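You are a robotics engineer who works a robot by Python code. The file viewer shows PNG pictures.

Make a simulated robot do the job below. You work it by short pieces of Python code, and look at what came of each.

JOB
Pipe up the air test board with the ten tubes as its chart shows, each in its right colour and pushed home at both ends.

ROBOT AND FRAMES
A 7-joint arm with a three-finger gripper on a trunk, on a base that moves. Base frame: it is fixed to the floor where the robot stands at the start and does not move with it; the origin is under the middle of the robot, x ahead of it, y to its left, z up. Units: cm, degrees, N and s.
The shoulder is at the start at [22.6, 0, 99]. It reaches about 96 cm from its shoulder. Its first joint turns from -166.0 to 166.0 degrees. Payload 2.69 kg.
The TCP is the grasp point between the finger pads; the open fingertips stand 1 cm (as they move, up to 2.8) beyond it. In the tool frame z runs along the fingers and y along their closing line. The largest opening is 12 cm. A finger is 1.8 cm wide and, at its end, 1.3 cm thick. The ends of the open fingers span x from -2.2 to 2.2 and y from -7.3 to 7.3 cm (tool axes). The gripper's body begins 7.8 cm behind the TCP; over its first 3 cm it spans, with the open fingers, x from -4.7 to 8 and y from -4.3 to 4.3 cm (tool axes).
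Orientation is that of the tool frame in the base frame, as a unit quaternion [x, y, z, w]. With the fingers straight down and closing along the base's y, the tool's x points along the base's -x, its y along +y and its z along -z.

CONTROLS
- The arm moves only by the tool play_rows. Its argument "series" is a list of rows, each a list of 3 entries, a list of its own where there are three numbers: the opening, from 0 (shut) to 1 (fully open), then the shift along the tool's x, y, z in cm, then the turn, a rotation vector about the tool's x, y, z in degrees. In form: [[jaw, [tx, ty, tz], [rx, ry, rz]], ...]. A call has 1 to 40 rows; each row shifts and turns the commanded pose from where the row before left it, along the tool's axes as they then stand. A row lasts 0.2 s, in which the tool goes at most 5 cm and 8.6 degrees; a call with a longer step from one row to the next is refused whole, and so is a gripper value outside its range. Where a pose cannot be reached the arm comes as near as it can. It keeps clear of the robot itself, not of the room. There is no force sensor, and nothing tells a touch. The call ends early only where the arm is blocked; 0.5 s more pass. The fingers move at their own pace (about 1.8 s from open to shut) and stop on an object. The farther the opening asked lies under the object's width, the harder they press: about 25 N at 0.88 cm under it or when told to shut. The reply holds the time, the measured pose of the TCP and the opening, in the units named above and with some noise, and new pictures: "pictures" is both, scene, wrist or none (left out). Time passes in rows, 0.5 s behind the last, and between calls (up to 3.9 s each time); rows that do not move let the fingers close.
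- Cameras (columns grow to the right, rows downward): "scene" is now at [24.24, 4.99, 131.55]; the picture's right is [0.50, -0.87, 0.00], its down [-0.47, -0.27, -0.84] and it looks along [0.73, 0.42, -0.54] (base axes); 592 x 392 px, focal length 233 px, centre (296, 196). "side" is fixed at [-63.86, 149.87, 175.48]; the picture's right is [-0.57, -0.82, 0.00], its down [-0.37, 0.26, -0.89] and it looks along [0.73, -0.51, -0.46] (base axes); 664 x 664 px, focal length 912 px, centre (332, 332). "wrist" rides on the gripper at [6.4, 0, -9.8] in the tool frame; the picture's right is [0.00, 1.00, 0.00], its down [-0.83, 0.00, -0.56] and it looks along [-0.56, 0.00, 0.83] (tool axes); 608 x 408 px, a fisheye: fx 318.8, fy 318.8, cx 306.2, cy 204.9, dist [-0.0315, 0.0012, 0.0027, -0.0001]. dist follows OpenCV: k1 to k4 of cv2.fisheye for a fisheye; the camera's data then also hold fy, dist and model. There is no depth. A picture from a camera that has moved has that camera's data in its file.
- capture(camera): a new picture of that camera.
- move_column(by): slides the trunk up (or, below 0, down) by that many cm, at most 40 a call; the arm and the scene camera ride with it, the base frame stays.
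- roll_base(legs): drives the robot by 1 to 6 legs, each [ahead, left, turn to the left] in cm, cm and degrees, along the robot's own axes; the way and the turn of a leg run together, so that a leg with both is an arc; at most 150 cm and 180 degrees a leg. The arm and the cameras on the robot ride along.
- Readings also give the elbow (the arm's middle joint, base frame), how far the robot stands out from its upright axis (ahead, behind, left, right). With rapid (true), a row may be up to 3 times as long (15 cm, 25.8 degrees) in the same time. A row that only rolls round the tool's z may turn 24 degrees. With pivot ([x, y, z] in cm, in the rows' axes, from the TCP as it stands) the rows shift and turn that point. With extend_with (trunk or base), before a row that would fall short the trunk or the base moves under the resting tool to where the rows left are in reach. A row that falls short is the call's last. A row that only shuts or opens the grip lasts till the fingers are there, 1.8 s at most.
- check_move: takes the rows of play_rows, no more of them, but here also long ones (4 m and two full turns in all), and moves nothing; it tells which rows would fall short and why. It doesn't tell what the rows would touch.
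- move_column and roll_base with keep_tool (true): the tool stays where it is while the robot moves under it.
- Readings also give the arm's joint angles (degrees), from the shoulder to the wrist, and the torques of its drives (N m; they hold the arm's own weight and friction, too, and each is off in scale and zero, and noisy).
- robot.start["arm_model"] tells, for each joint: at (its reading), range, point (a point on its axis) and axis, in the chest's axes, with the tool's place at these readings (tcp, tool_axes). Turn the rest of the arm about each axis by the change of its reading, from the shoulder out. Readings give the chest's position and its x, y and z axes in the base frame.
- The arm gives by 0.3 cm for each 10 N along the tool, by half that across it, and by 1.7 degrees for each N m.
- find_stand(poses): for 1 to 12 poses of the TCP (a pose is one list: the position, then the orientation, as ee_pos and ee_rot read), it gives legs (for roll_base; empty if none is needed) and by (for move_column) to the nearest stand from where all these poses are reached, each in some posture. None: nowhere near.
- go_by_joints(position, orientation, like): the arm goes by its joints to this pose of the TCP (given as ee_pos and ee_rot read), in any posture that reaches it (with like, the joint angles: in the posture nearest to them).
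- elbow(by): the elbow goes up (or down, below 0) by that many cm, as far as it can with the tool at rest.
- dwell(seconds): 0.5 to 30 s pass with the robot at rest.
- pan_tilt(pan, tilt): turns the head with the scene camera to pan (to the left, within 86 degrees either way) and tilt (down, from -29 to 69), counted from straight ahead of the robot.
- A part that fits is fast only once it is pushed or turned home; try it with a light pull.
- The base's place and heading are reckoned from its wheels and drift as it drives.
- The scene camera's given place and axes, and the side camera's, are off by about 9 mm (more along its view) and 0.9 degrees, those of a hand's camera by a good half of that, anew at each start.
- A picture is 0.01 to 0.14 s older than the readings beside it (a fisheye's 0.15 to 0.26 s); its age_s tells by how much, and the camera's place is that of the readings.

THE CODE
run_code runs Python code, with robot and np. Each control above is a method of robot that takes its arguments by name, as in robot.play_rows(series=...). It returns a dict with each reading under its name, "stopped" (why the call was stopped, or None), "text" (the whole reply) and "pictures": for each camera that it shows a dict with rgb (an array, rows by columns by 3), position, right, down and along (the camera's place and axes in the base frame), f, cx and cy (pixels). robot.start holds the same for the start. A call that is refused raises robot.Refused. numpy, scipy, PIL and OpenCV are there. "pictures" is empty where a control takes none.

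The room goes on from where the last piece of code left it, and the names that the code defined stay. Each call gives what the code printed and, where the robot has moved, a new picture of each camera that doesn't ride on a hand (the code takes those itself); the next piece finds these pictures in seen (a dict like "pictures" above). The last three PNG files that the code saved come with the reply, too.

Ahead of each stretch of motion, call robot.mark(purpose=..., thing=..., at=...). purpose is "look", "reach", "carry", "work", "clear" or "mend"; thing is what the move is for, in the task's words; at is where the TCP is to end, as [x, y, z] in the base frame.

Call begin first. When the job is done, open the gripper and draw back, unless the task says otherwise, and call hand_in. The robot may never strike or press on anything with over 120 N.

Request:
begin()

```text
The code runs in /workdir/runs/start0.
t: 0.0
ee_pos: [49.43, -33.61, 106.34]
ee_rot: [-0.001, 1.0, 0.0, 0.0]
opening: 12.01
joint angles: [-5.9, 117.9, 65.7, 97.1, 57.7, 107.6, 77.5]
joint torques: [-0.59, 13.45, -9.12, -3.97, 0.04, 0.0, -0.11]
elbow: [53.83, 0.05, 117.46]
trunk travel left (down, up): [-56.7, 4.6]
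robot x, y, heading: [-0.18, 0.02, -0.0]
stands out: [61.0, 30.6, 30.6, 41.8]
chest position: [12.55, -0.06, 98.97]
chest axes: [[1.0, 0.0, 0.0], [0.0, 1.0, 0.0], [0.0, 0.0, 1.0]]
head pan, tilt: [30.0, 32.9]
at 0 s; pictures: scene, side
```

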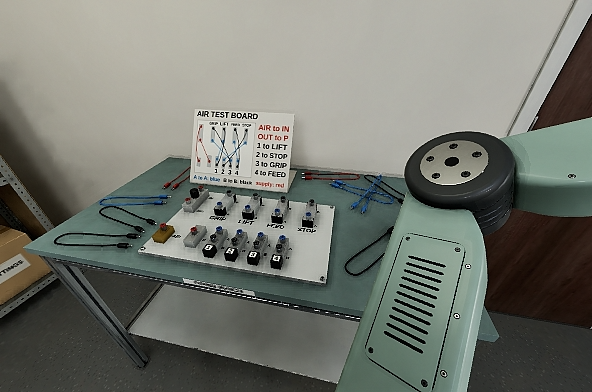

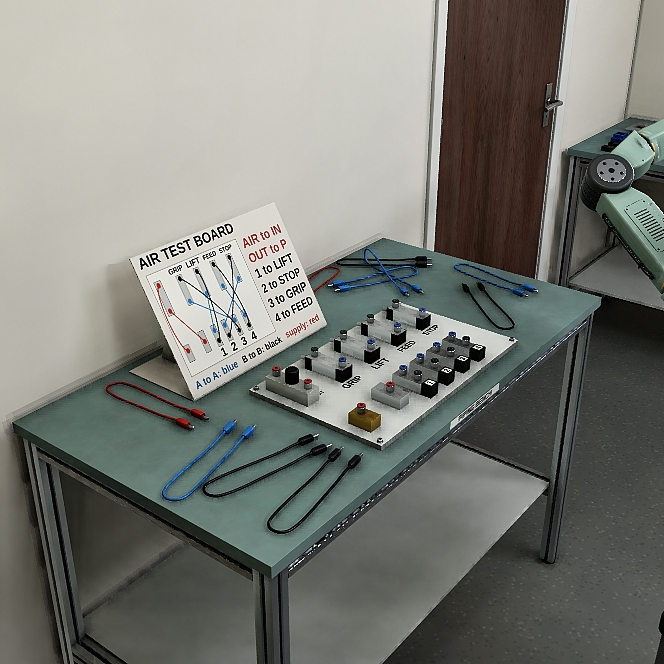

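```python
import numpy as np, cv2, os
from PIL import Image
print(os.getcwd())
st=robot.start
for k,v in st.items():
    if k!='pictures': print(k,':',v)
for c,p in st['pictures'].items():
    print(c,{k:v for k,v in p.items() if k!='rgb'})
def crop(img,box,s,name):
    im=Image.fromarray(img).crop(box)
    im=im.resize((int(im.width*s),int(im.height*s)),Image.LANCZOS); im.save(name)
crop(st['pictures']['scene']['rgb'],(20,90,440,330),3.5,'a.png')
crop(st['pictures']['side']['rgb'],(80,190,600,560),3,'b.png')
```

```text
/workdir/runs/start0
stopped : None
text : t: 0.0
ee_pos: [49.43, -33.61, 106.34]
ee_rot: [-0.001, 1.0, 0.0, 0.0]
opening: 12.01
joint angles: [-5.9, 117.9, 65.7, 97.1, 57.7, 107.6, 77.5]
joint torques: [-0.59, 13.45, -9.12, -3.97, 0.04, 0.0, -0.11]
elbow: [53.83, 0.05, 117.46]
trunk travel left (down, up): [-56.7, 4.6]
robot x, y, heading: [-0.18, 0.02, -0.0]
stands out: [61.0, 30.6, 30.6, 41.8]
chest position: [12.55, -0.06, 98.97]
chest axes: [[1.0, 0.0, 0.0], [0.0, 1.0, 0.0], [0.0, 0.0, 1.0]]
head pan, tilt: [30.0, 32.9]
t : 0.0
ee_pos : [49.43, -33.61, 106.34]
ee_rot : [-0.001, 1.0, 0.0, 0.0]
opening : 12.01
joint angles : [-5.9, 117.9, 65.7, 97.1, 57.7, 107.6, 77.5]
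joint torques : [-0.59, 13.45, -9.12, -3.97, 0.04, 0.0, -0.11]
elbow : [53.83, 0.05, 117.46]
trunk travel left (down, up) : [-56.7, 4.6]
robot x, y, heading : [-0.18, 0.02, -0.0]
stands out : [61.0, 30.6, 30.6, 41.8]
chest position : [12.55, -0.06, 98.97]
chest axes : [[1.0, 0.0, 0.0], [0.0, 1.0, 0.0], [0.0, 0.0, 1.0]]
head pan, tilt : [30.0, 32.9]
arm_model : {'at': [-5.86, 117.91, 65.69, 97.11, 57.66, 107.61, 77.5], 'range': [[-164.0, 164.0], [-66.0, 124.0], [-147.0, 147.0], [2.0, 147.0], [-164.0, 164.0], [-115.0, 115.0], [-172.0, 172.0]], 'point': [[10.0, 0.0, 10.0], [10.0, 0.0, 0.0], [19.49, 0.97, 5.05], [41.3, -0.02, 18.13], [41.95, -10.82, 23.42], [36.89, -33.6, 30.84], [36.89, -33.6, 23.84]], 'axis': [[0.0, 0.0, -1.0], [0.1021, -0.9948, 0.0], [0.8791, 0.0902, 0.4681], [0.4664, -0.366, -0.8053], [-0.2067, -0.9303, 0.3031], [0.9762, -0.217, -0.0003], [-0.0004, -0.0005, -1.0]], 'slides': [False, False, False, False, False, False, False], 'tcp': [36.88, -33.61, 7.3], 'tool_axes': [[-1.0, 0.0005, 0.0004], [0.0005, 1.0, -0.0005], [-0.0004, -0.0005, -1.0]]}
scene {'position': array([ 24.24,   4.99, 131.55]), 'right': array([ 0.5  , -0.866,  0.   ]), 'down': array([-0.4706, -0.2717, -0.8395]), 'along': array([ 0.727 ,  0.4198, -0.5434]), 'f': 232.8, 'cx': 296.0, 'cy': 196.0, 'age_s': 0.036}
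wrist {'position': array([ 43.14, -33.63, 115.93]), 'right': array([-4.2e-03,  1.0e+00, -5.0e-04]), 'down': array([0.8312, 0.0037, 0.5558]), 'along': array([ 0.5558,  0.002 , -0.8312]), 'f': 318.8, 'cx': 306.2, 'cy': 204.9, 'fy': 318.8, 'dist': array([-0.0315,  0.0012,  0.0027, -0.0001]), 'model': 'fisheye', 'age_s': 0.241}
side {'position': array([-63.86, 149.87, 175.48]), 'right': array([-0.5709, -0.821 ,  0.    ]), 'down': array([-0.3749,  0.2606, -0.8897]), 'along': array([ 0.7305, -0.5079, -0.4566]), 'f': 912.2, 'cx': 332.0, 'cy': 332.0, 'age_s': 0.08}
at 0 s; pictures: a.png, b.png
```

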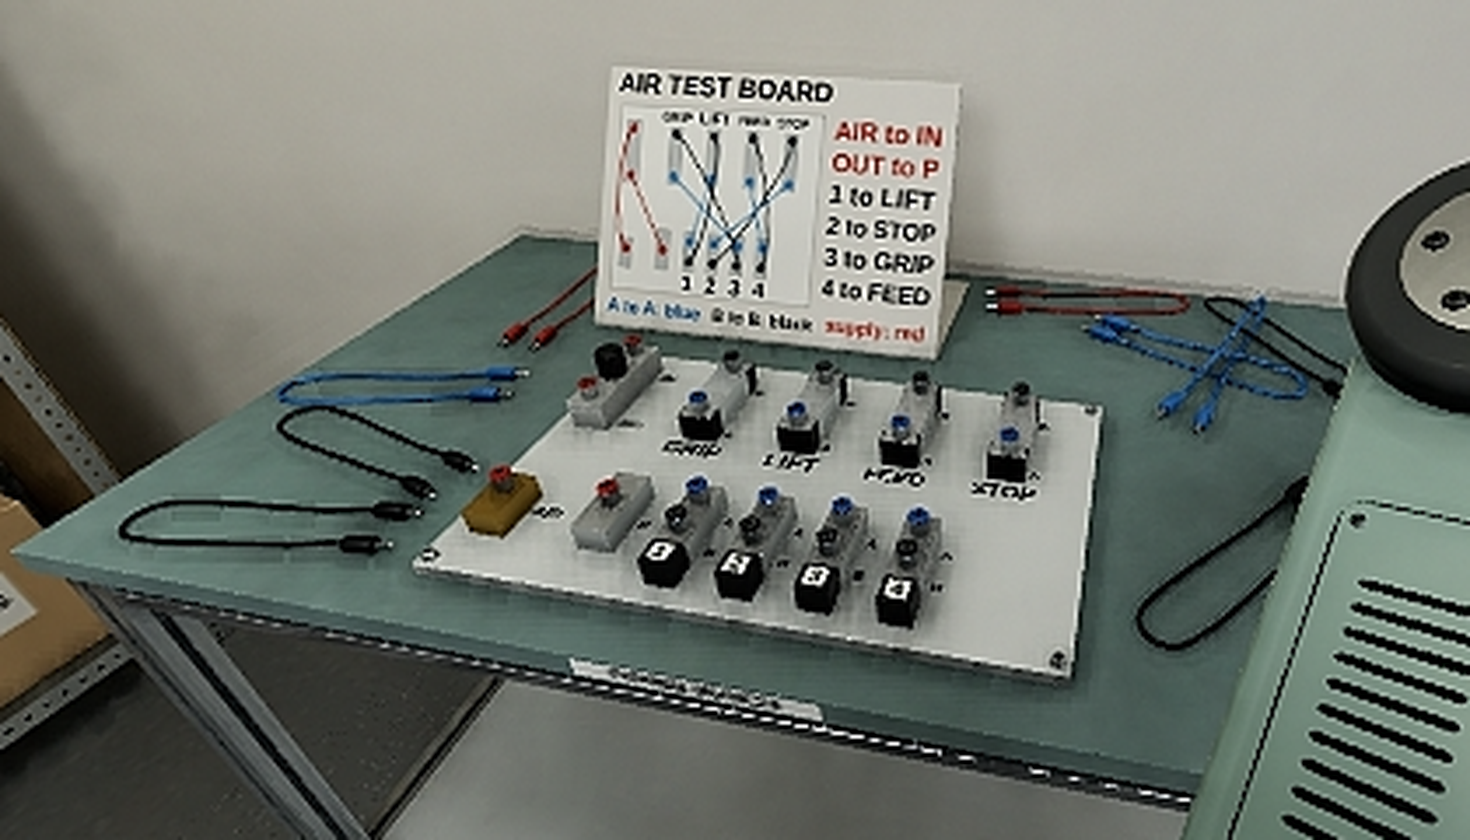

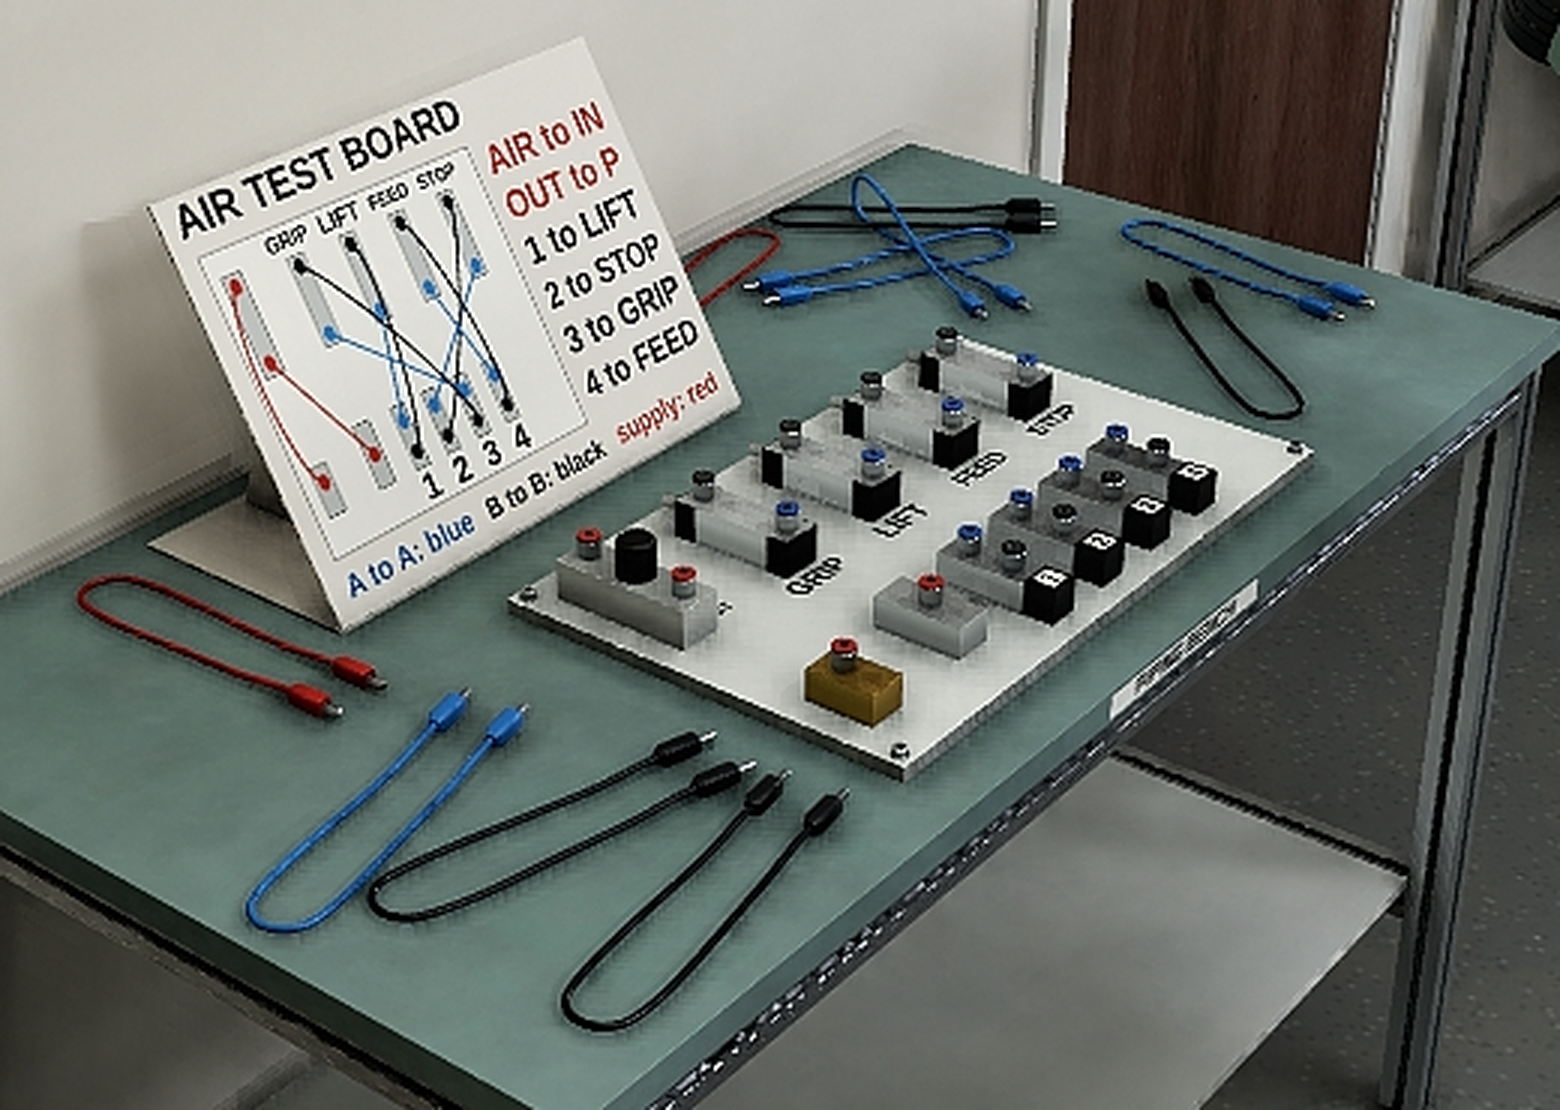

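```python
import time
def cap(cam,n=1):
    ims=[];
    for i in range(n):
        r=robot.capture(camera=cam); p=r['pictures'][cam]; ims.append(p['rgb'].astype(float))
    p=dict(p); p['rgb']=np.clip(np.mean(ims,0)+.5,0,255).astype(np.uint8); p['r']=r
    return p
t0=time.time()
S0=cap('scene',6); D0=cap('side',6); W0=cap('wrist',2)
print(time.time()-t0); print(W0['r']['text'])
crop(S0['rgb'],(130,170,350,300),7,'a.png')
crop(D0['rgb'],(240,280,530,460),5.5,'b.png')
crop(W0['rgb'],(0,0,608,408),2,'c.png')
```

```text
8.959439992904663
taken
at 0 s; pictures: a.png, b.png, c.png
```

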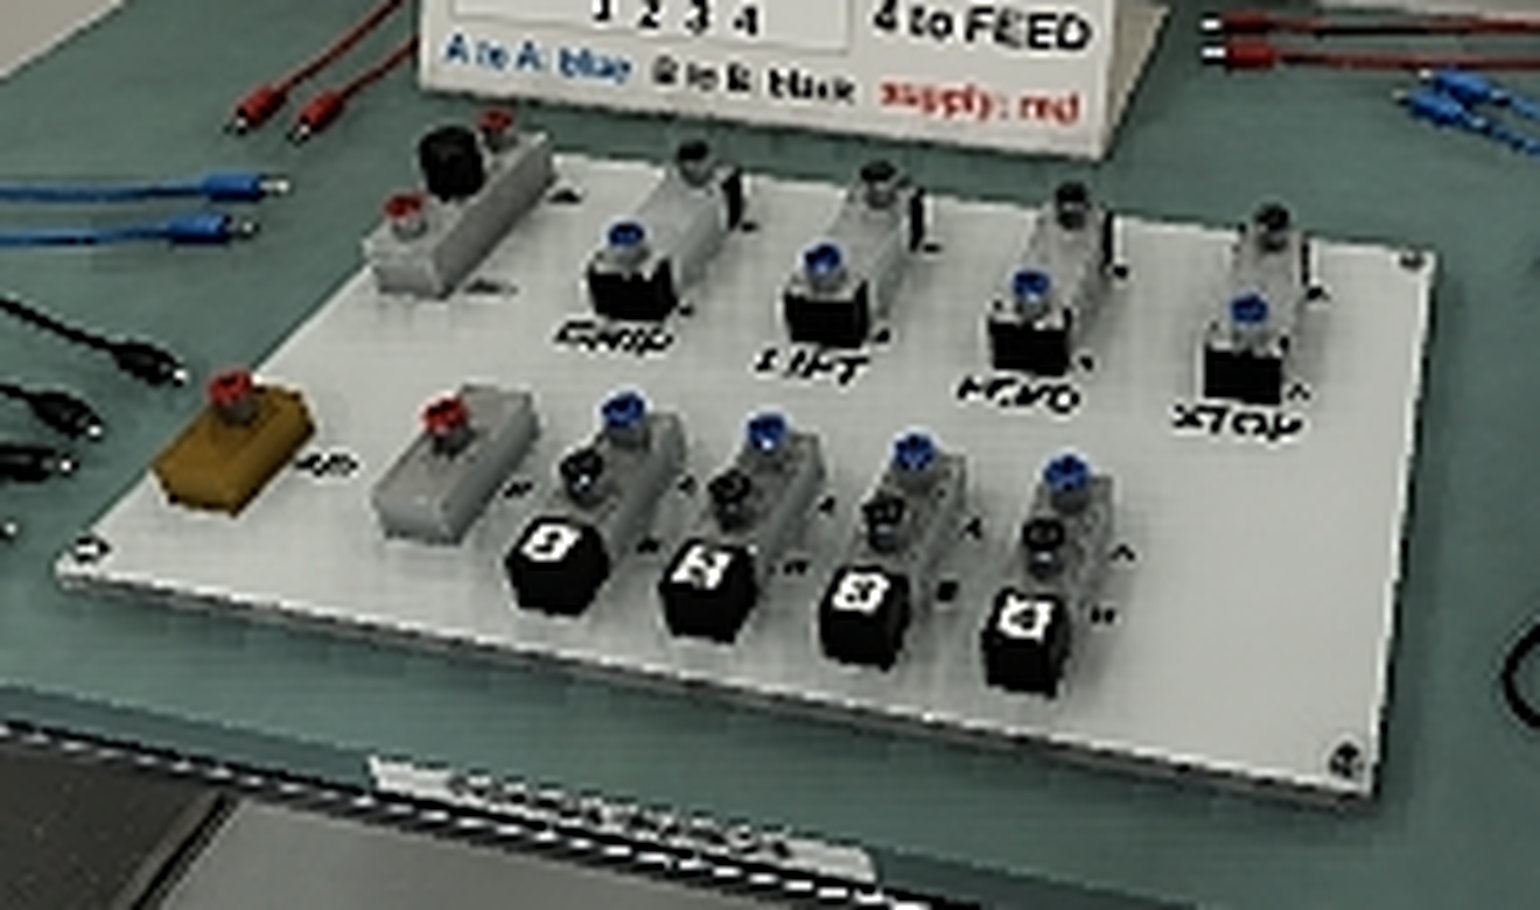

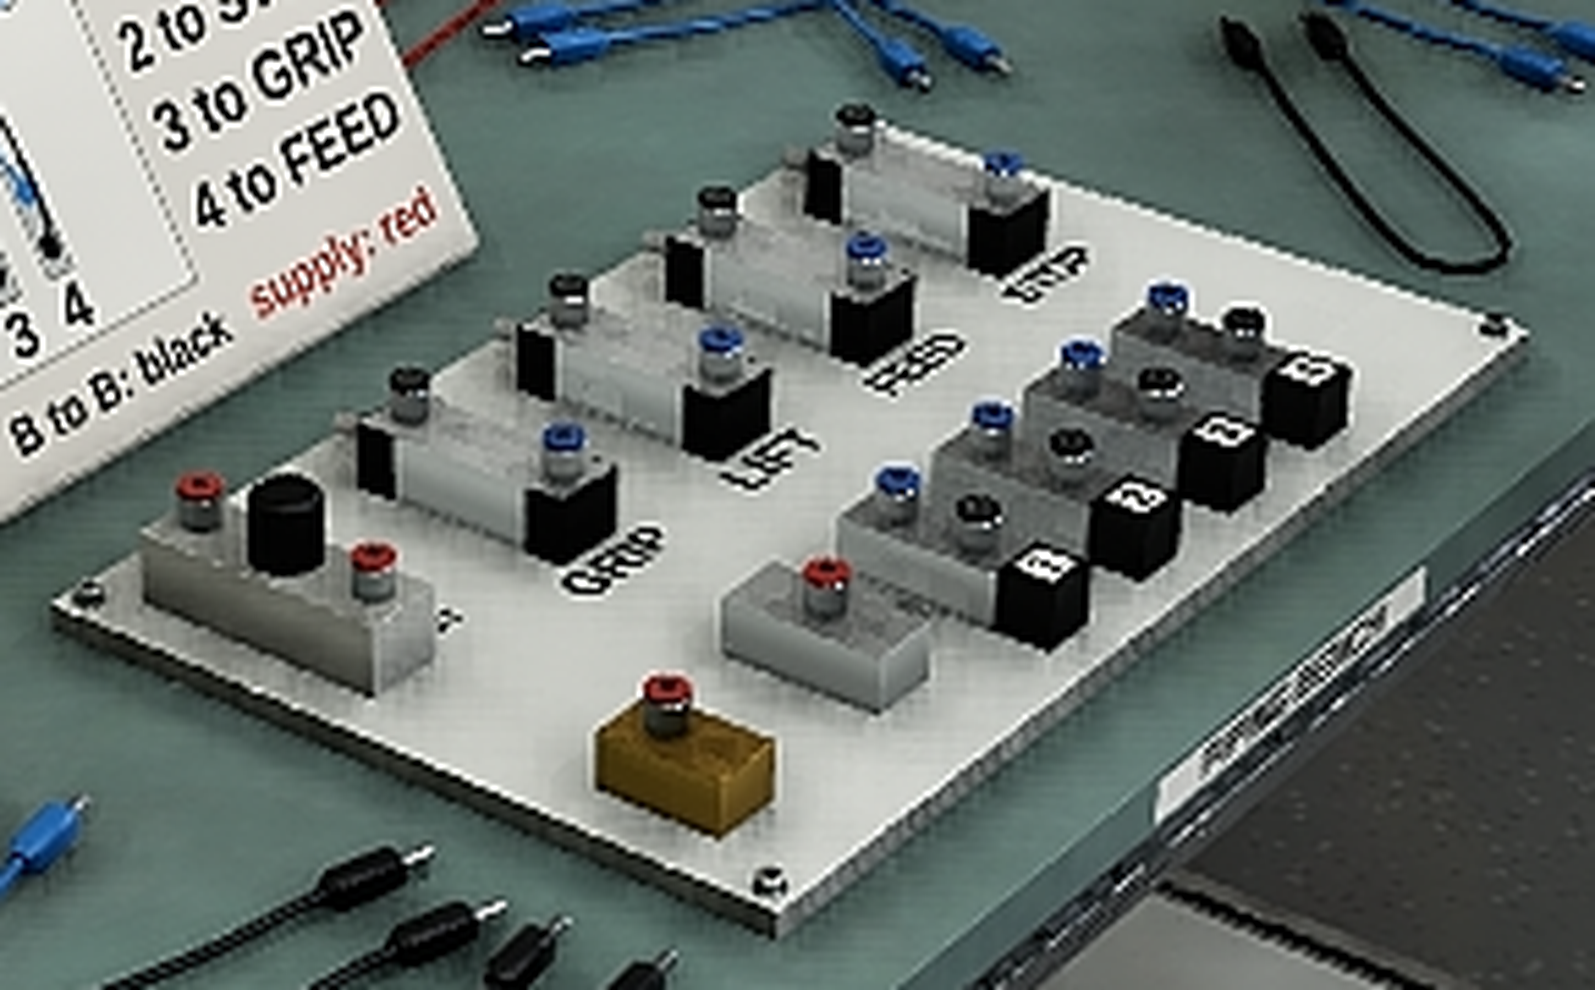

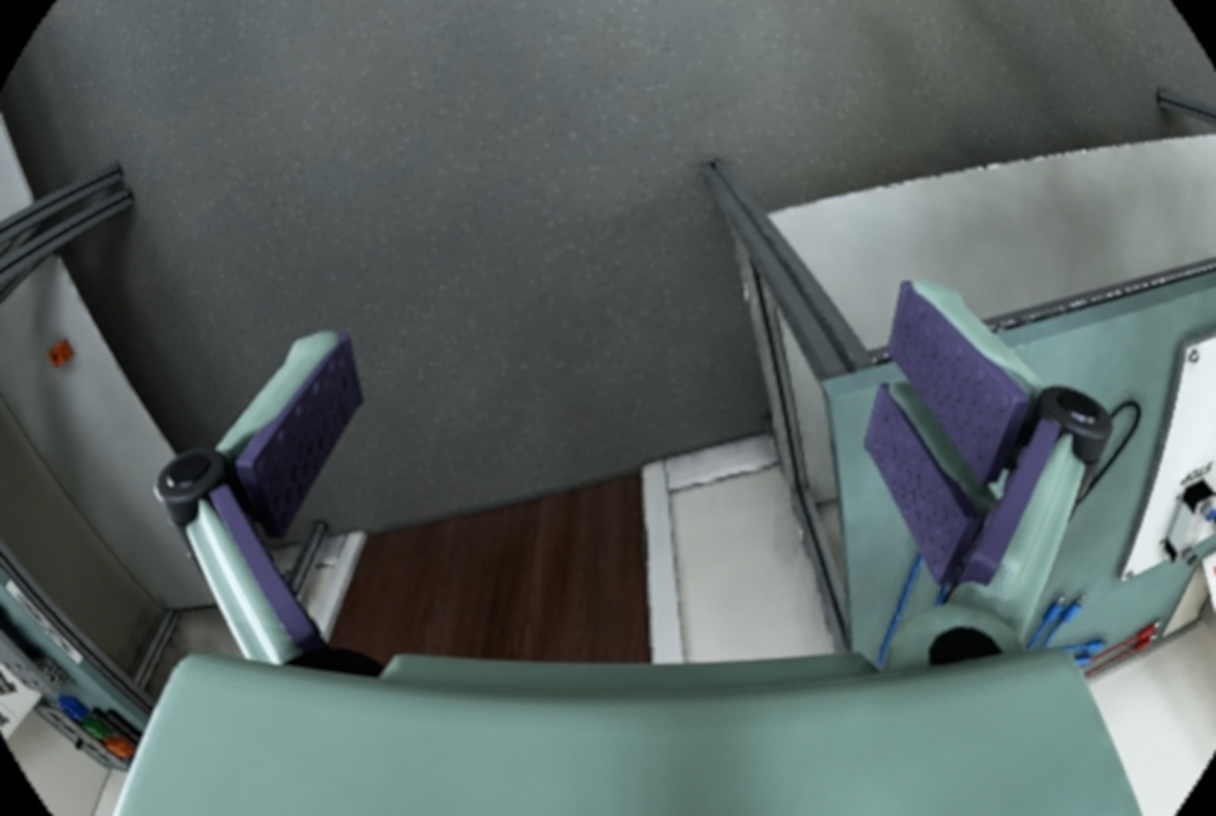

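```python
from scipy.spatial.transform import Rotation as Rot
from scipy.optimize import least_squares
np.set_printoptions(precision=2,suppress=True,linewidth=160)
def camR(p):
    R=np.array([p['right'],p['down'],p['along']]).T
    u,s,vt=np.linalg.svd(R); return u@vt
def ray(p,uv):
    u,v=uv
    x=(u-p['cx'])/p['f']; y=(v-p['cy'])/p.get('fy',p['f'])
    if p.get('model')=='fisheye':
        td=np.hypot(x,y); k=p['dist']; th=td
        for i in range(12):
            th=td/(1+k[0]*th**2+k[1]*th**4+k[2]*th**6+k[3]*th**8)
        d=np.array([np.sin(th)*x/max(td,1e-9),np.sin(th)*y/max(td,1e-9),np.cos(th)])
    else:
        d=np.array([x,y,1.]); d/=np.linalg.norm(d)
    return np.array(p['position'],float),camR(p)@d
def proj(p,X):
    X=np.asarray(X,float); c=(X-p['position'])@camR(p)
    if p.get('model')=='fisheye':
        r=np.hypot(c[...,0],c[...,1]); th=np.arctan2(r,c[...,2]); k=p['dist']
        td=th*(1+k[0]*th**2+k[1]*th**4+k[2]*th**6+k[3]*th**8); s=td/np.maximum(r,1e-9)
        return np.stack([p['cx']+p['f']*c[...,0]*s,p['cy']+p['f']*c[...,1]*s],-1)
    return np.stack([p['cx']+p['f']*c[...,0]/c[...,2],p['cy']+p['f']*c[...,1]/c[...,2]],-1)
def tri(rays):
    A=np.zeros((3,3));b=np.zeros(3)
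    for o,d in rays:
        M=np.eye(3)-np.outer(d,d);A+=M;b+=M@o
    X=np.linalg.solve(A,b)
    return X,np.array([np.linalg.norm(np.cross(X-o,d)) for o,d in rays])
def onz(p,uv,z):
    o,d=ray(p,uv); return o+d*(z-o[2])/d[2]
def un(box,s,xy): return (box[0]+xy[0]/s-.5,box[1]+xy[1]/s-.5)
sa={'AIR':(231,383),'P':(445,411),'IN':(495,120),'OUT':(405,207),'1A':(624,408),'1B':(582,464),'2A':(767,428),'2B':(730,488),'3A':(914,448),'3B':(884,511),'4A':(1067,470),'4B':(1044,535),
'GA':(626,234),'GB':(693,152),'LA':(823,258),'LB':(878,173),'FA':(1031,283),'FB':(1071,195),'SA':(1248,307),'SB':(1272,218),'c_nl':(55,570),'c_nr':(1372,790),'s_nl':(90,547),'s_nr':(1347,757),'s_fr':(1412,259),'chart_r':(1102,157)}
sb={'AIR':(668,687),'P':(827,570),'IN':(199,484),'OUT':(373,555),'1A':(898,479),'1B':(979,507),'2A':(992,413),'2B':(1072,440),'3A':(1081,351),'3B':(1160,379),'4A':(1167,294),'4B':(1244,319),
'GA':(563,434),'GB':(409,379),'LA':(720,337),'LB':(569,285),'FA':(866,245),'FB':(717,198),'SA':(1002,162),'SB':(856,115),'c_nl':(778,918),'c_nr':(1529,332),'s_nl':(770,880),'s_nr':(1494,322),'chart_r':(478,250)}
P0={}
for k in sb:
    X,e=tri([ray(S0,un((130,170),7,sa[k])),ray(D0,un((240,280),5.5,sb[k]))]); P0[k]=X; print(k,X,e)
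```

```text
AIR [49.91 64.49 87.9 ] [0.24 0.24]
P [53.09 55.36 87.87] [0.3 0.3]
IN [69.25 70.76 88.74] [0.26 0.26]
OUT [61.77 68.34 88.56] [0.21 0.21]
1A [56.83 49.24 87.82] [0.34 0.34]
1B [53.6  48.18 87.84] [0.34 0.34]
2A [58.73 43.33 87.85] [0.37 0.37]
2B [55.47 42.28 87.83] [0.34 0.34]
3A [60.63 37.48 87.88] [0.43 0.43]
3B [57.39 36.41 87.77] [0.41 0.41]
4A [62.52 31.58 87.83] [0.51 0.51]
4B [59.32 30.51 87.74] [0.46 0.46]
GA [65.44 57.73 88.38] [0.27 0.27]
GB [72.15 59.96 88.47] [0.36 0.36]
LA [68.39 48.48 88.39] [0.36 0.36]
LB [75.1  50.67 88.47] [0.44 0.44]
FA [71.39 39.18 88.41] [0.43 0.43]
FB [78.07 41.4  88.46] [0.51 0.51]
SA [74.35 29.95 88.44] [0.6 0.6]
SB [80.96 32.13 88.52] [0.55 0.55]
c_nl [41.86 65.91 83.67] [0.16 0.16]
c_nr [57.99 16.45 83.66] [0.63 0.63]
s_nl [43.1  65.28 84.19] [0.14 0.14]
s_nr [58.61 17.69 84.11] [0.51 0.51]
chart_r [88.1  46.07 83.54] [0.68 0.68]
at 0 s; pictures: none, as the robot has not moved
```

```python
TH=np.radians(17.9)
U=np.array([np.cos(TH),np.sin(TH),0]);V=np.array([-np.sin(TH),np.cos(TH),0]);Z=np.array([0,0,1.])
def tb(X): X=np.asarray(X); return np.stack([X@U,X@V,X@Z],-1)
def fb(x): x=np.asarray(x,float); return x[...,0:1]*U+x[...,1:2]*V+x[...,2:3]*Z
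for k in P0: print(k,tb(P0[k]))
def rect(p,z,u0,u1,v0,v1,s,name=None,grid=10):
    uu=u1-(np.arange(int((u1-u0)*s))+.5)/s; vv=v1-(np.arange(int((v1-v0)*s))+.5)/s
    G=np.stack(np.broadcast_arrays(uu[:,None],vv[None,:],z),-1)
    q=proj(p,fb(G)).astype(np.float32)
    im=cv2.remap(p['rgb'],q[...,0],q[...,1],cv2.INTER_CUBIC)
    im=np.ascontiguousarray(im)
    if grid:
        for u in np.arange(np.ceil(u0/grid)*grid,u1,grid):
            y=int((u1-u)*s); cv2.line(im,(0,y),(im.shape[1],y),(255,255,0),1); cv2.putText(im,'%g'%u,(2,y-2),0,.5,(255,255,0),1)
        for v in np.arange(np.ceil(v0/grid)*grid,v1,grid):
            x=int((v1-v)*s); cv2.line(im,(x,0),(x,im.shape[0]),(255,255,0),1); cv2.putText(im,'%g'%v,(x+2,12),0,.5,(255,255,0),1)
    if name: Image.fromarray(im).save(name)
    return im
rect(D0,83,45,130,-50,100,10,'a.png'); rect(S0,83,45,130,-50,100,10,'b.png');
```

```text
AIR [67.31 46.03 87.9 ]
P [67.53 36.36 87.87]
IN [87.65 46.05 88.74]
OUT [79.78 46.04 88.56]
1A [69.21 29.38 87.82]
1B [65.81 29.37 87.84]
2A [69.21 23.18 87.85]
2B [65.78 23.18 87.83]
3A [69.21 17.03 87.88]
3B [65.8  17.01 87.77]
4A [69.2  10.84 87.83]
4B [65.83 10.8  87.74]
GA [80.02 34.82 88.38]
GB [87.08 34.89 88.47]
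LA [79.98 25.12 88.39]
LB [87.04 25.13 88.47]
FA [79.97 15.34 88.41]
FB [87.01 15.4  88.46]
SA [79.96  5.65 88.44]
SB [86.92  5.7  88.52]
c_nl [60.09 49.85 83.67]
c_nr [60.24 -2.17 83.66]
s_nl [61.08 48.88 84.19]
s_nr [61.21 -1.18 84.11]
chart_r [97.99 16.76 83.54]
at 0 s; pictures: a.png, b.png
```

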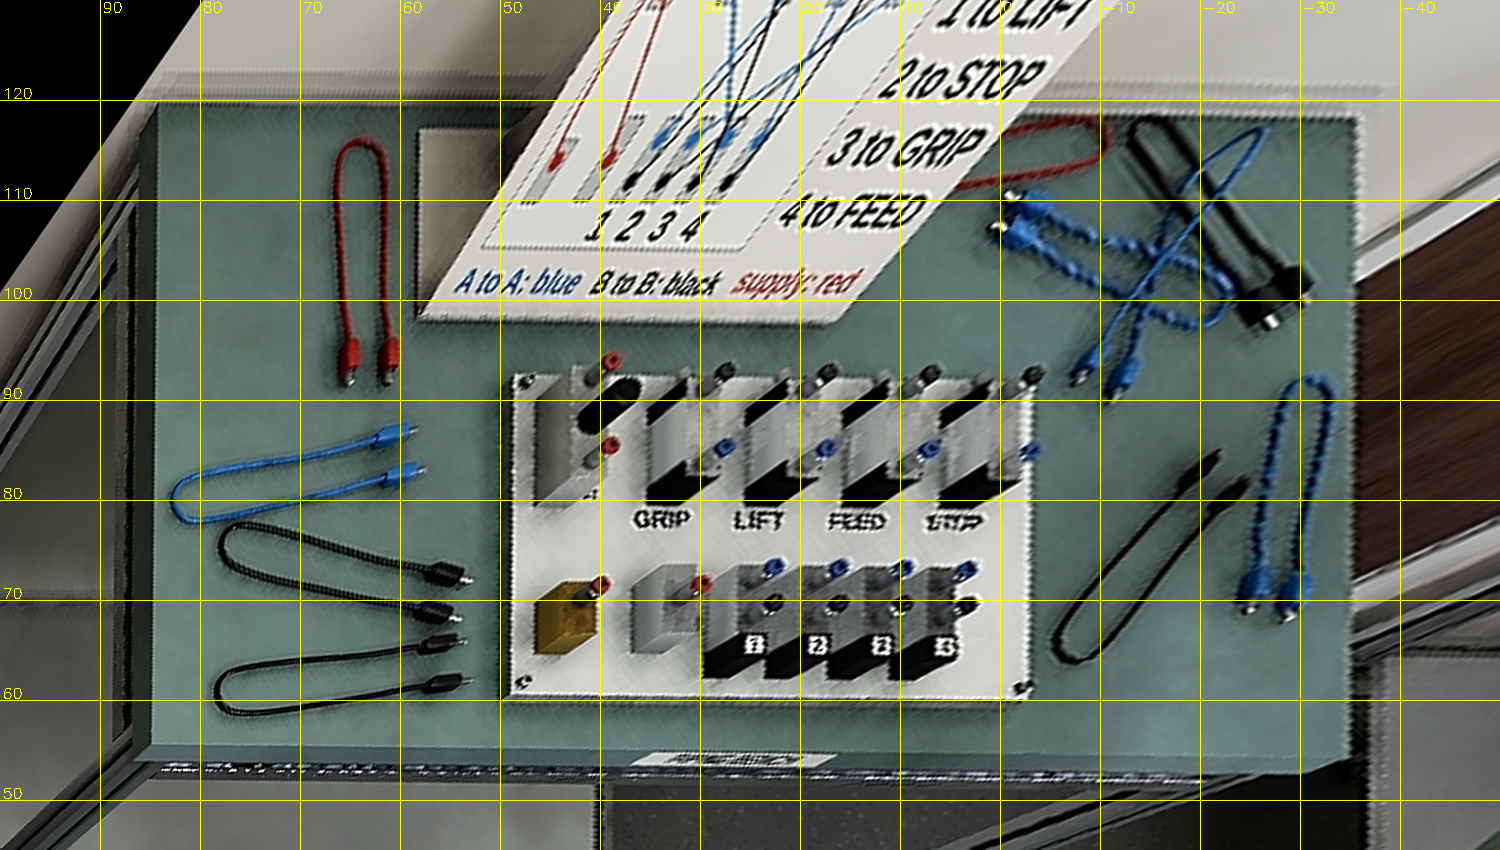

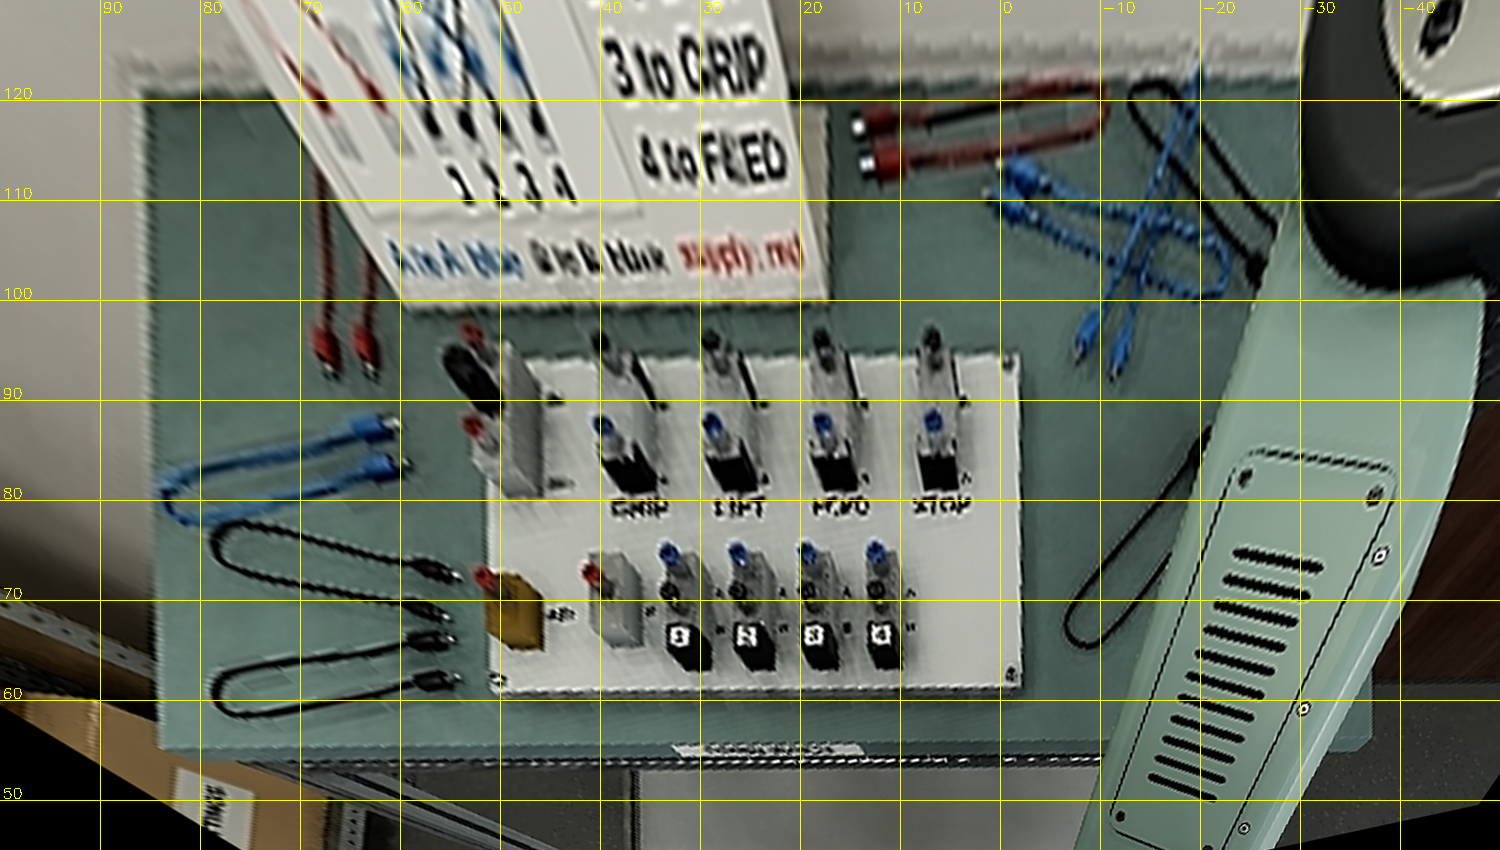

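```python
AM=st['arm_model']
Q0=np.array(AM['at']);QR=np.array(AM['range']);AP=np.array(AM['point']);AX=np.array(AM['axis']);AX/=np.linalg.norm(AX,axis=1)[:,None]
TC0=np.array(AM['tcp']);TR0=np.array(AM['tool_axes']).T
u_,s_,vt_=np.linalg.svd(TR0);TR0=u_@vt_
def rodr(a,t):
    K=np.array([[0,-a[2],a[1]],[a[2],0,-a[0]],[-a[1],a[0],0]]);return np.eye(3)+np.sin(t)*K+(1-np.cos(t))*K@K
def fk(q,full=False):
    R=np.eye(3);t=np.zeros(3);pts=[];axs=[]
    for i in range(7):
        pts.append(R@AP[i]+t);axs.append(R@AX[i])
        Ri=rodr(AX[i],np.radians(q[i]-Q0[i])); t=t+R@(AP[i]-Ri@AP[i]); R=R@Ri
    if full: return R@TC0+t,R@TR0,np.array(pts),np.array(axs)
    return R@TC0+t,R@TR0
p,R,pts,axs=fk(np.zeros(7),True);print(p,R,pts,axs,sep='\n')
r=robot.check_move(series=[[1,[-10,30,0],[0,0,0]],[1,[0,0,0],[0,0,-120]],[1,[-60,0,0],[0,0,0]]]);print(r)
print([m for m in dir(robot) if not m.startswith('_')])
crop(D0['rgb'],(560,100,664,340),4,'a.png')
crop(D0['rgb'],(170,400,380,490),7,'b.png')
crop(D0['rgb'],(300,235,560,340),6,'c.png')
```

```text
[ 10.    -0.01 -95.54]
[[-1. -0. -0.]
 [-0.  1.  0.]
 [ 0.  0. -1.]]
[[ 10.     0.    10.  ]
 [ 10.     0.     0.  ]
 [ 10.    -0.   -10.79]
 [ 13.52  -0.   -36.  ]
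 [  9.99  -0.   -47.52]
 [ 10.    -0.   -72.  ]
 [ 10.    -0.   -79.  ]]
[[ 0.  0. -1.]
 [-0. -1.  0.]
 [-0. -0. -1.]
 [ 0. -1. -0.]
 [-0.  0. -1.]
 [ 0. -1. -0.]
 [-0.  0. -1.]]
{'stopped': None, 'text': "would fall short: row 3 (row 3: the arm would meet the robot's body; short by 22.2 cm and 0.0 degrees; another posture of the arm reaches the last pose; with extend_with the robot looks for a place from which the rows are in reach)", 'would fall short': "row 3 (row 3: the arm would meet the robot's body; short by 22.2 cm and 0.0 degrees; another posture of the arm reaches the last pose; with extend_with the robot looks for a place from which the rows are in reach)", 'pictures': {}}
['Refused', 'start']
at 0 s; pictures: scene, side, a.png, b.png, c.png
```

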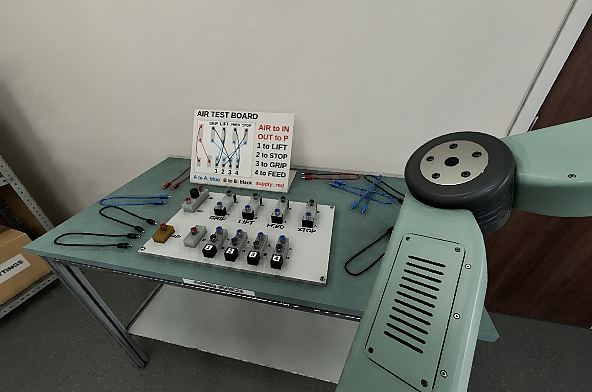

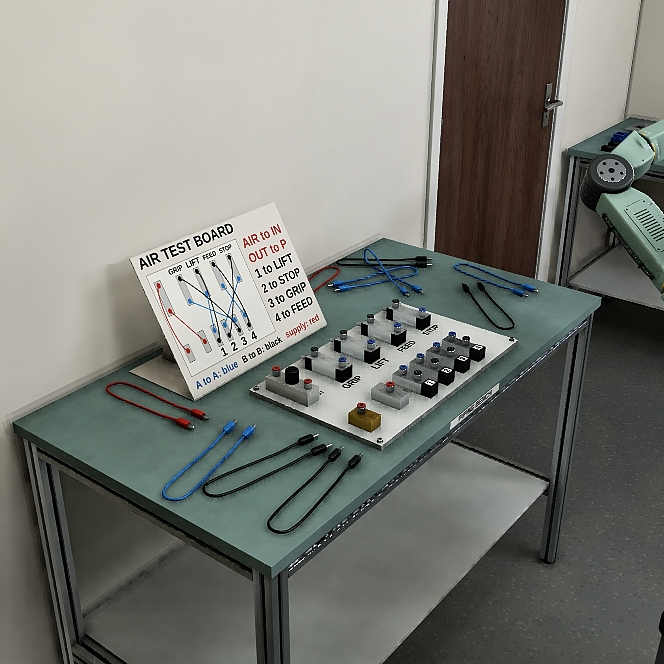

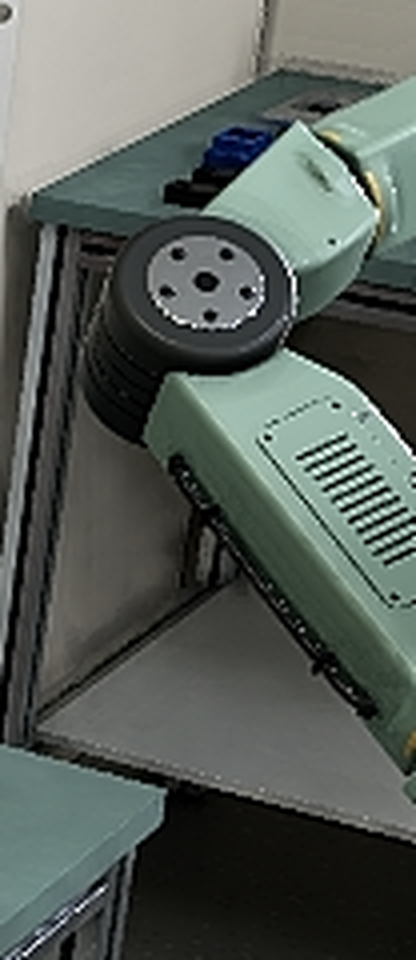

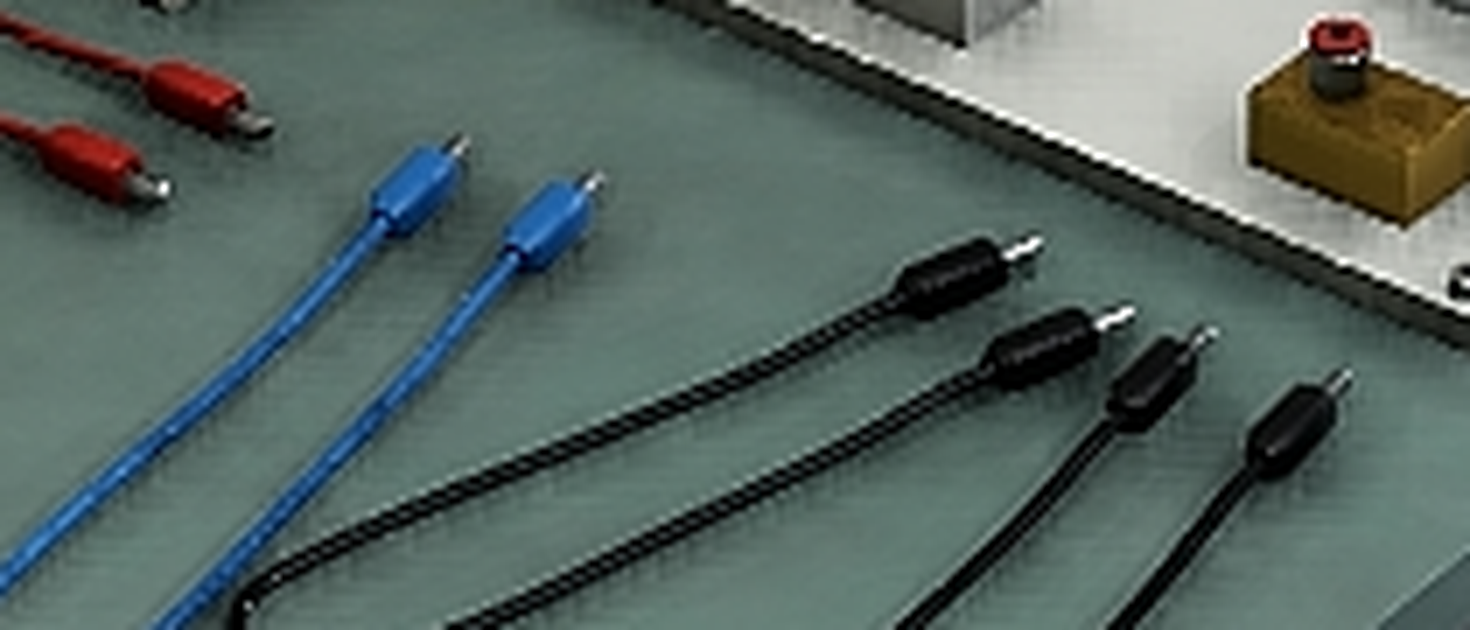

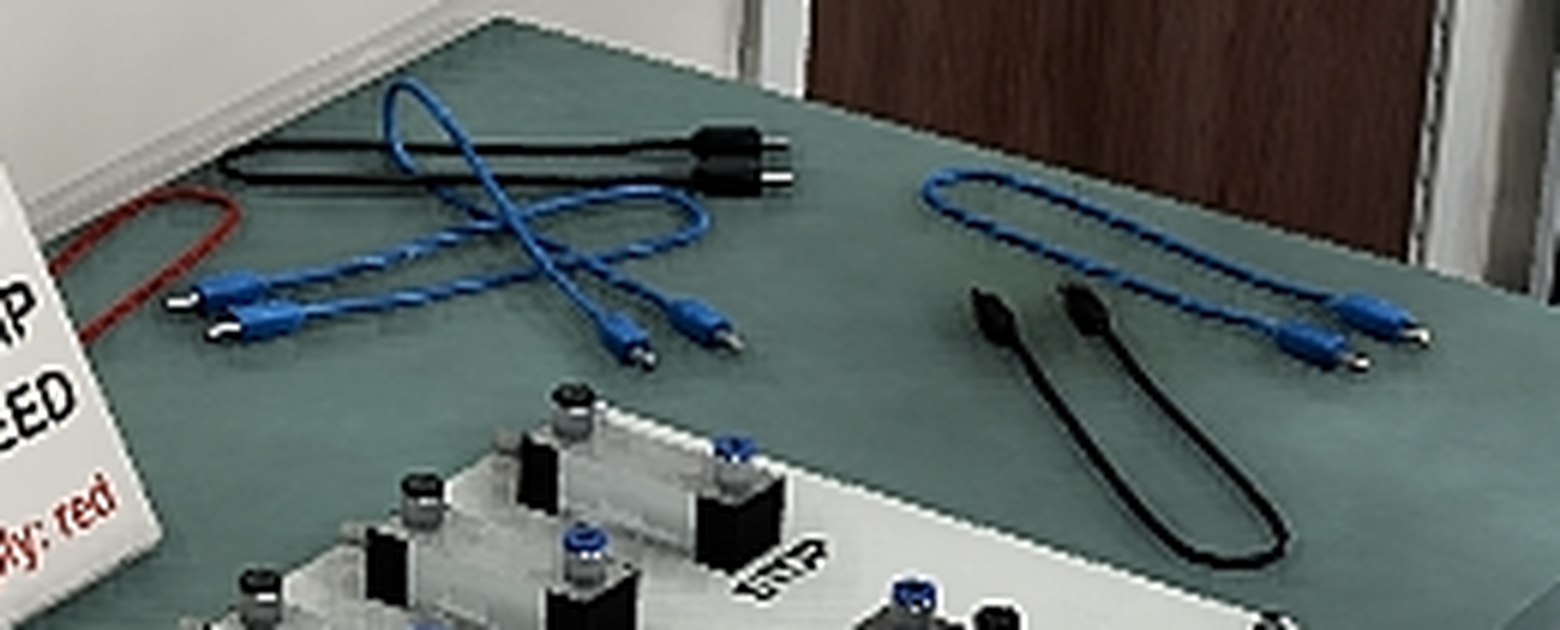

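```python
def Rx(a): a=np.radians(a);c,s=np.cos(a),np.sin(a);return np.array([[1,0,0],[0,c,-s],[0,s,c]])
def Ry(a): a=np.radians(a);c,s=np.cos(a),np.sin(a);return np.array([[c,0,s],[0,1,0],[-s,0,c]])
def Rz(a): a=np.radians(a);c,s=np.cos(a),np.sin(a);return np.array([[c,-s,0],[s,c,0],[0,0,1]])
def nrm(v): v=np.asarray(v,float); return v/np.linalg.norm(v)
TZ=np.diag([-1.,1,-1]); LA=np.hypot(3.52,36); DL=np.degrees(np.arctan2(3.52,36)); LT=23.54
def zyz(M):
    # M=Rz(-a)Ry(-b)Rz(-c); two branches
    b=np.degrees(np.arccos(np.clip(M[2,2],-1,1))); A=np.degrees(np.arctan2(M[1,2],M[0,2])); C=np.degrees(np.arctan2(M[2,1],-M[2,0]))
    w=lambda x:(x+180)%360-180
    return [(w(-A),-b,w(-C)),(w(-A+180),b,w(-C+180))]
def ik(p,R,psi):
    # p relative to the shoulder, chest axes; psi 0 = elbow up, +90 = elbow to the left
    W=p-LT*R[:,2]; d=np.linalg.norm(W)
    if d>2*LA-.01: return []
    h=np.degrees(np.arccos(d/2/LA)); q4=2*h+2*DL
    w=W/d; up=nrm(Z-w*(w@Z)); lf=np.cross(up,w); e=np.cos(np.radians(psi))*up+np.sin(np.radians(psi))*lf
    E=W/2+e*LA*np.sin(np.radians(h))
    E0=np.array([3.52,0,-36]); W0=E0+Ry(-q4)@np.array([-3.52,0,-36]); w0=nrm(W0); e0=nrm(E0-w0*(E0@w0))
    R3=np.array([w,e,np.cross(w,e)]).T@np.array([w0,e0,np.cross(w0,e0)])
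    a=zyz(R3)[1]; M=(R3@Ry(-q4)).T@R@TZ
    return [(np.array([*a,q4,*b]),E,W) for b in zyz(M)]
def margin(q): return np.min(np.minimum(q-QR[:,0],QR[:,1]-q))
q=np.array(st['joint angles']);p,R=fk(q)
for psi in range(30,100,10): print(psi,[s[0] for s in ik(p-[10,0,0],R,psi)])
def pickR(az,al):
    # az: heading of the plug's stem, al: lean of the tool towards the stem
    a=np.array([np.cos(np.radians(az)),np.sin(np.radians(az)),0]); z=np.sin(np.radians(al))*a-np.cos(np.radians(al))*Z; x=-np.cos(np.radians(al))*a-np.sin(np.radians(al))*Z
    return np.array([x,np.cross(z,x),z]).T
def insR(az,al):
    h=np.array([np.cos(np.radians(az)),np.sin(np.radians(az)),0]); z=np.cos(np.radians(al))*h-np.sin(np.radians(al))*Z; x=np.cos(np.radians(al))*Z+np.sin(np.radians(al))*h
    return np.array([x,np.cross(z,x),z]).T
def show(name,g,R,sh,hd=0):
    p=np.array(g)-2*R[:,2]-np.array(sh); p=Rz(-hd)@p; R=Rz(-hd)@R
    out=[]
    for psi in range(-120,121,30):
        for q,E,W in ik(p,R,psi):
            if margin(q)>3 and q[5]>0: out.append('   psi %d q %s Ez %.0f'%(psi,np.round(q).astype(int),E[2]+sh[2]))
    print(name); print('\n'.join(out))
sh=(34,60,103.5)
show('R1',(94.5,61.5,83.4),pickR(180,12),sh); show('P front',(67.5,36.4,90),insR(0,12),sh);show('P -30',(67.5,36.4,90),insR(-30,12),sh); show('OUT left',(79.8,46,90.5),insR(-70,12),sh); show('K2',(61.7,56,83.4),pickR(-90,12),sh)
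```

```text
30 [array([ -15.56,  155.95,   94.18,   97.08, -155.77,  -81.79,  -73.55]), array([-15.56, 155.95,  94.18,  97.08,  24.23,  81.79, 106.45])]
40 [array([ -15.78,  148.46,   87.36,   97.08, -148.39,  -85.3 ,  -80.21]), array([-15.78, 148.46,  87.36,  97.08,  31.61,  85.3 ,  99.79])]
50 [array([ -14.55,  141.  ,   81.74,   97.08, -141.49,  -89.61,  -86.35]), array([-14.55, 141.  ,  81.74,  97.08,  38.51,  89.61,  93.65])]
60 [array([ -12.47,  133.64,   76.63,   97.08, -135.06,  -94.6 ,  -91.94]), array([-12.47, 133.64,  76.63,  97.08,  44.94,  94.6 ,  88.06])]
70 [array([  -9.81,  126.44,   71.72,   97.08, -129.08, -100.16,  -97.  ]), array([ -9.81, 126.44,  71.72,  97.08,  50.92, 100.16,  83.  ])]
80 [array([  -6.65,  119.43,   66.81,   97.08, -123.49, -106.2 , -101.55]), array([ -6.65, 119.43,  66.81,  97.08,  56.51, 106.2 ,  78.45])]
90 [array([  -3.04,  112.68,   61.77,   97.08, -118.22, -112.64, -105.62]), array([ -3.04, 112.68,  61.77,  97.08,  61.78, 112.64,  74.38])]
R1
   psi -90 q [ 29  94 -88  59 -82 104  32] Ez 106
   psi -60 q [  26  108 -115   59  -56   90   27] Ez 113
   psi 60 q [-28 108 115  59  56  90 -24] Ez 113
   psi 90 q [-31  94  88  59  82 104 -29] Ez 106
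P front

P -30

OUT left
   psi 60 q [-69 110 115 126 -47  27 141] Ez 115
   psi 90 q [-77  85 100 126  30  22  74] Ez 100
   psi 120 q [-79  58  87 126  71  43  42] Ez 85
K2
at 0 s; pictures: none, as the robot has not moved
```

```python
def drawpts(p,Xs,name,s=1,col=(255,0,255)):
    im=cv2.resize(p['rgb'],None,fx=s,fy=s,interpolation=cv2.INTER_CUBIC)
    for X in Xs:
        q=(proj(p,X)+.5)*s
        if np.all(np.abs(q)<1e4): cv2.circle(im,(int(q[0]),int(q[1])),2,col,-1)
    Image.fromarray(im).save(name)
Xs=[np.array([cx+31*np.cos(t),cy+31*np.sin(t),0]) for cx,cy in [(0,0),(-3.2,53.6)] for t in np.linspace(0,6.28,60)]
drawpts(D0,Xs,'a.png',1.3); drawpts(S0,Xs,'b.png',1.5)
# chart corners and table corners
for nm,a,b in [('chart tl',(194,109),(129,258)),('chart tr',(294,114),(274,202)),('chart bl',(190,183),(194,400)),('tab nl',(23,247),(272,566)),('tab fl',(168,157),(13,423))]:
    X,e=tri([ray(S0,a),ray(D0,b)]);print(nm,tb(X),e)
```

```text
chart tl [112.36  58.61 109.59] [0.23 0.23]
chart tr [112.09  16.94 109.52] [0.48 0.48]
chart bl [97.99 58.32 83.26] [0.03 0.03]
tab nl [55.54 84.5  82.77] [0.16 0.16]
tab fl [118.97  84.46  83.45] [0.24 0.24]
at 0 s; pictures: a.png, b.png
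```

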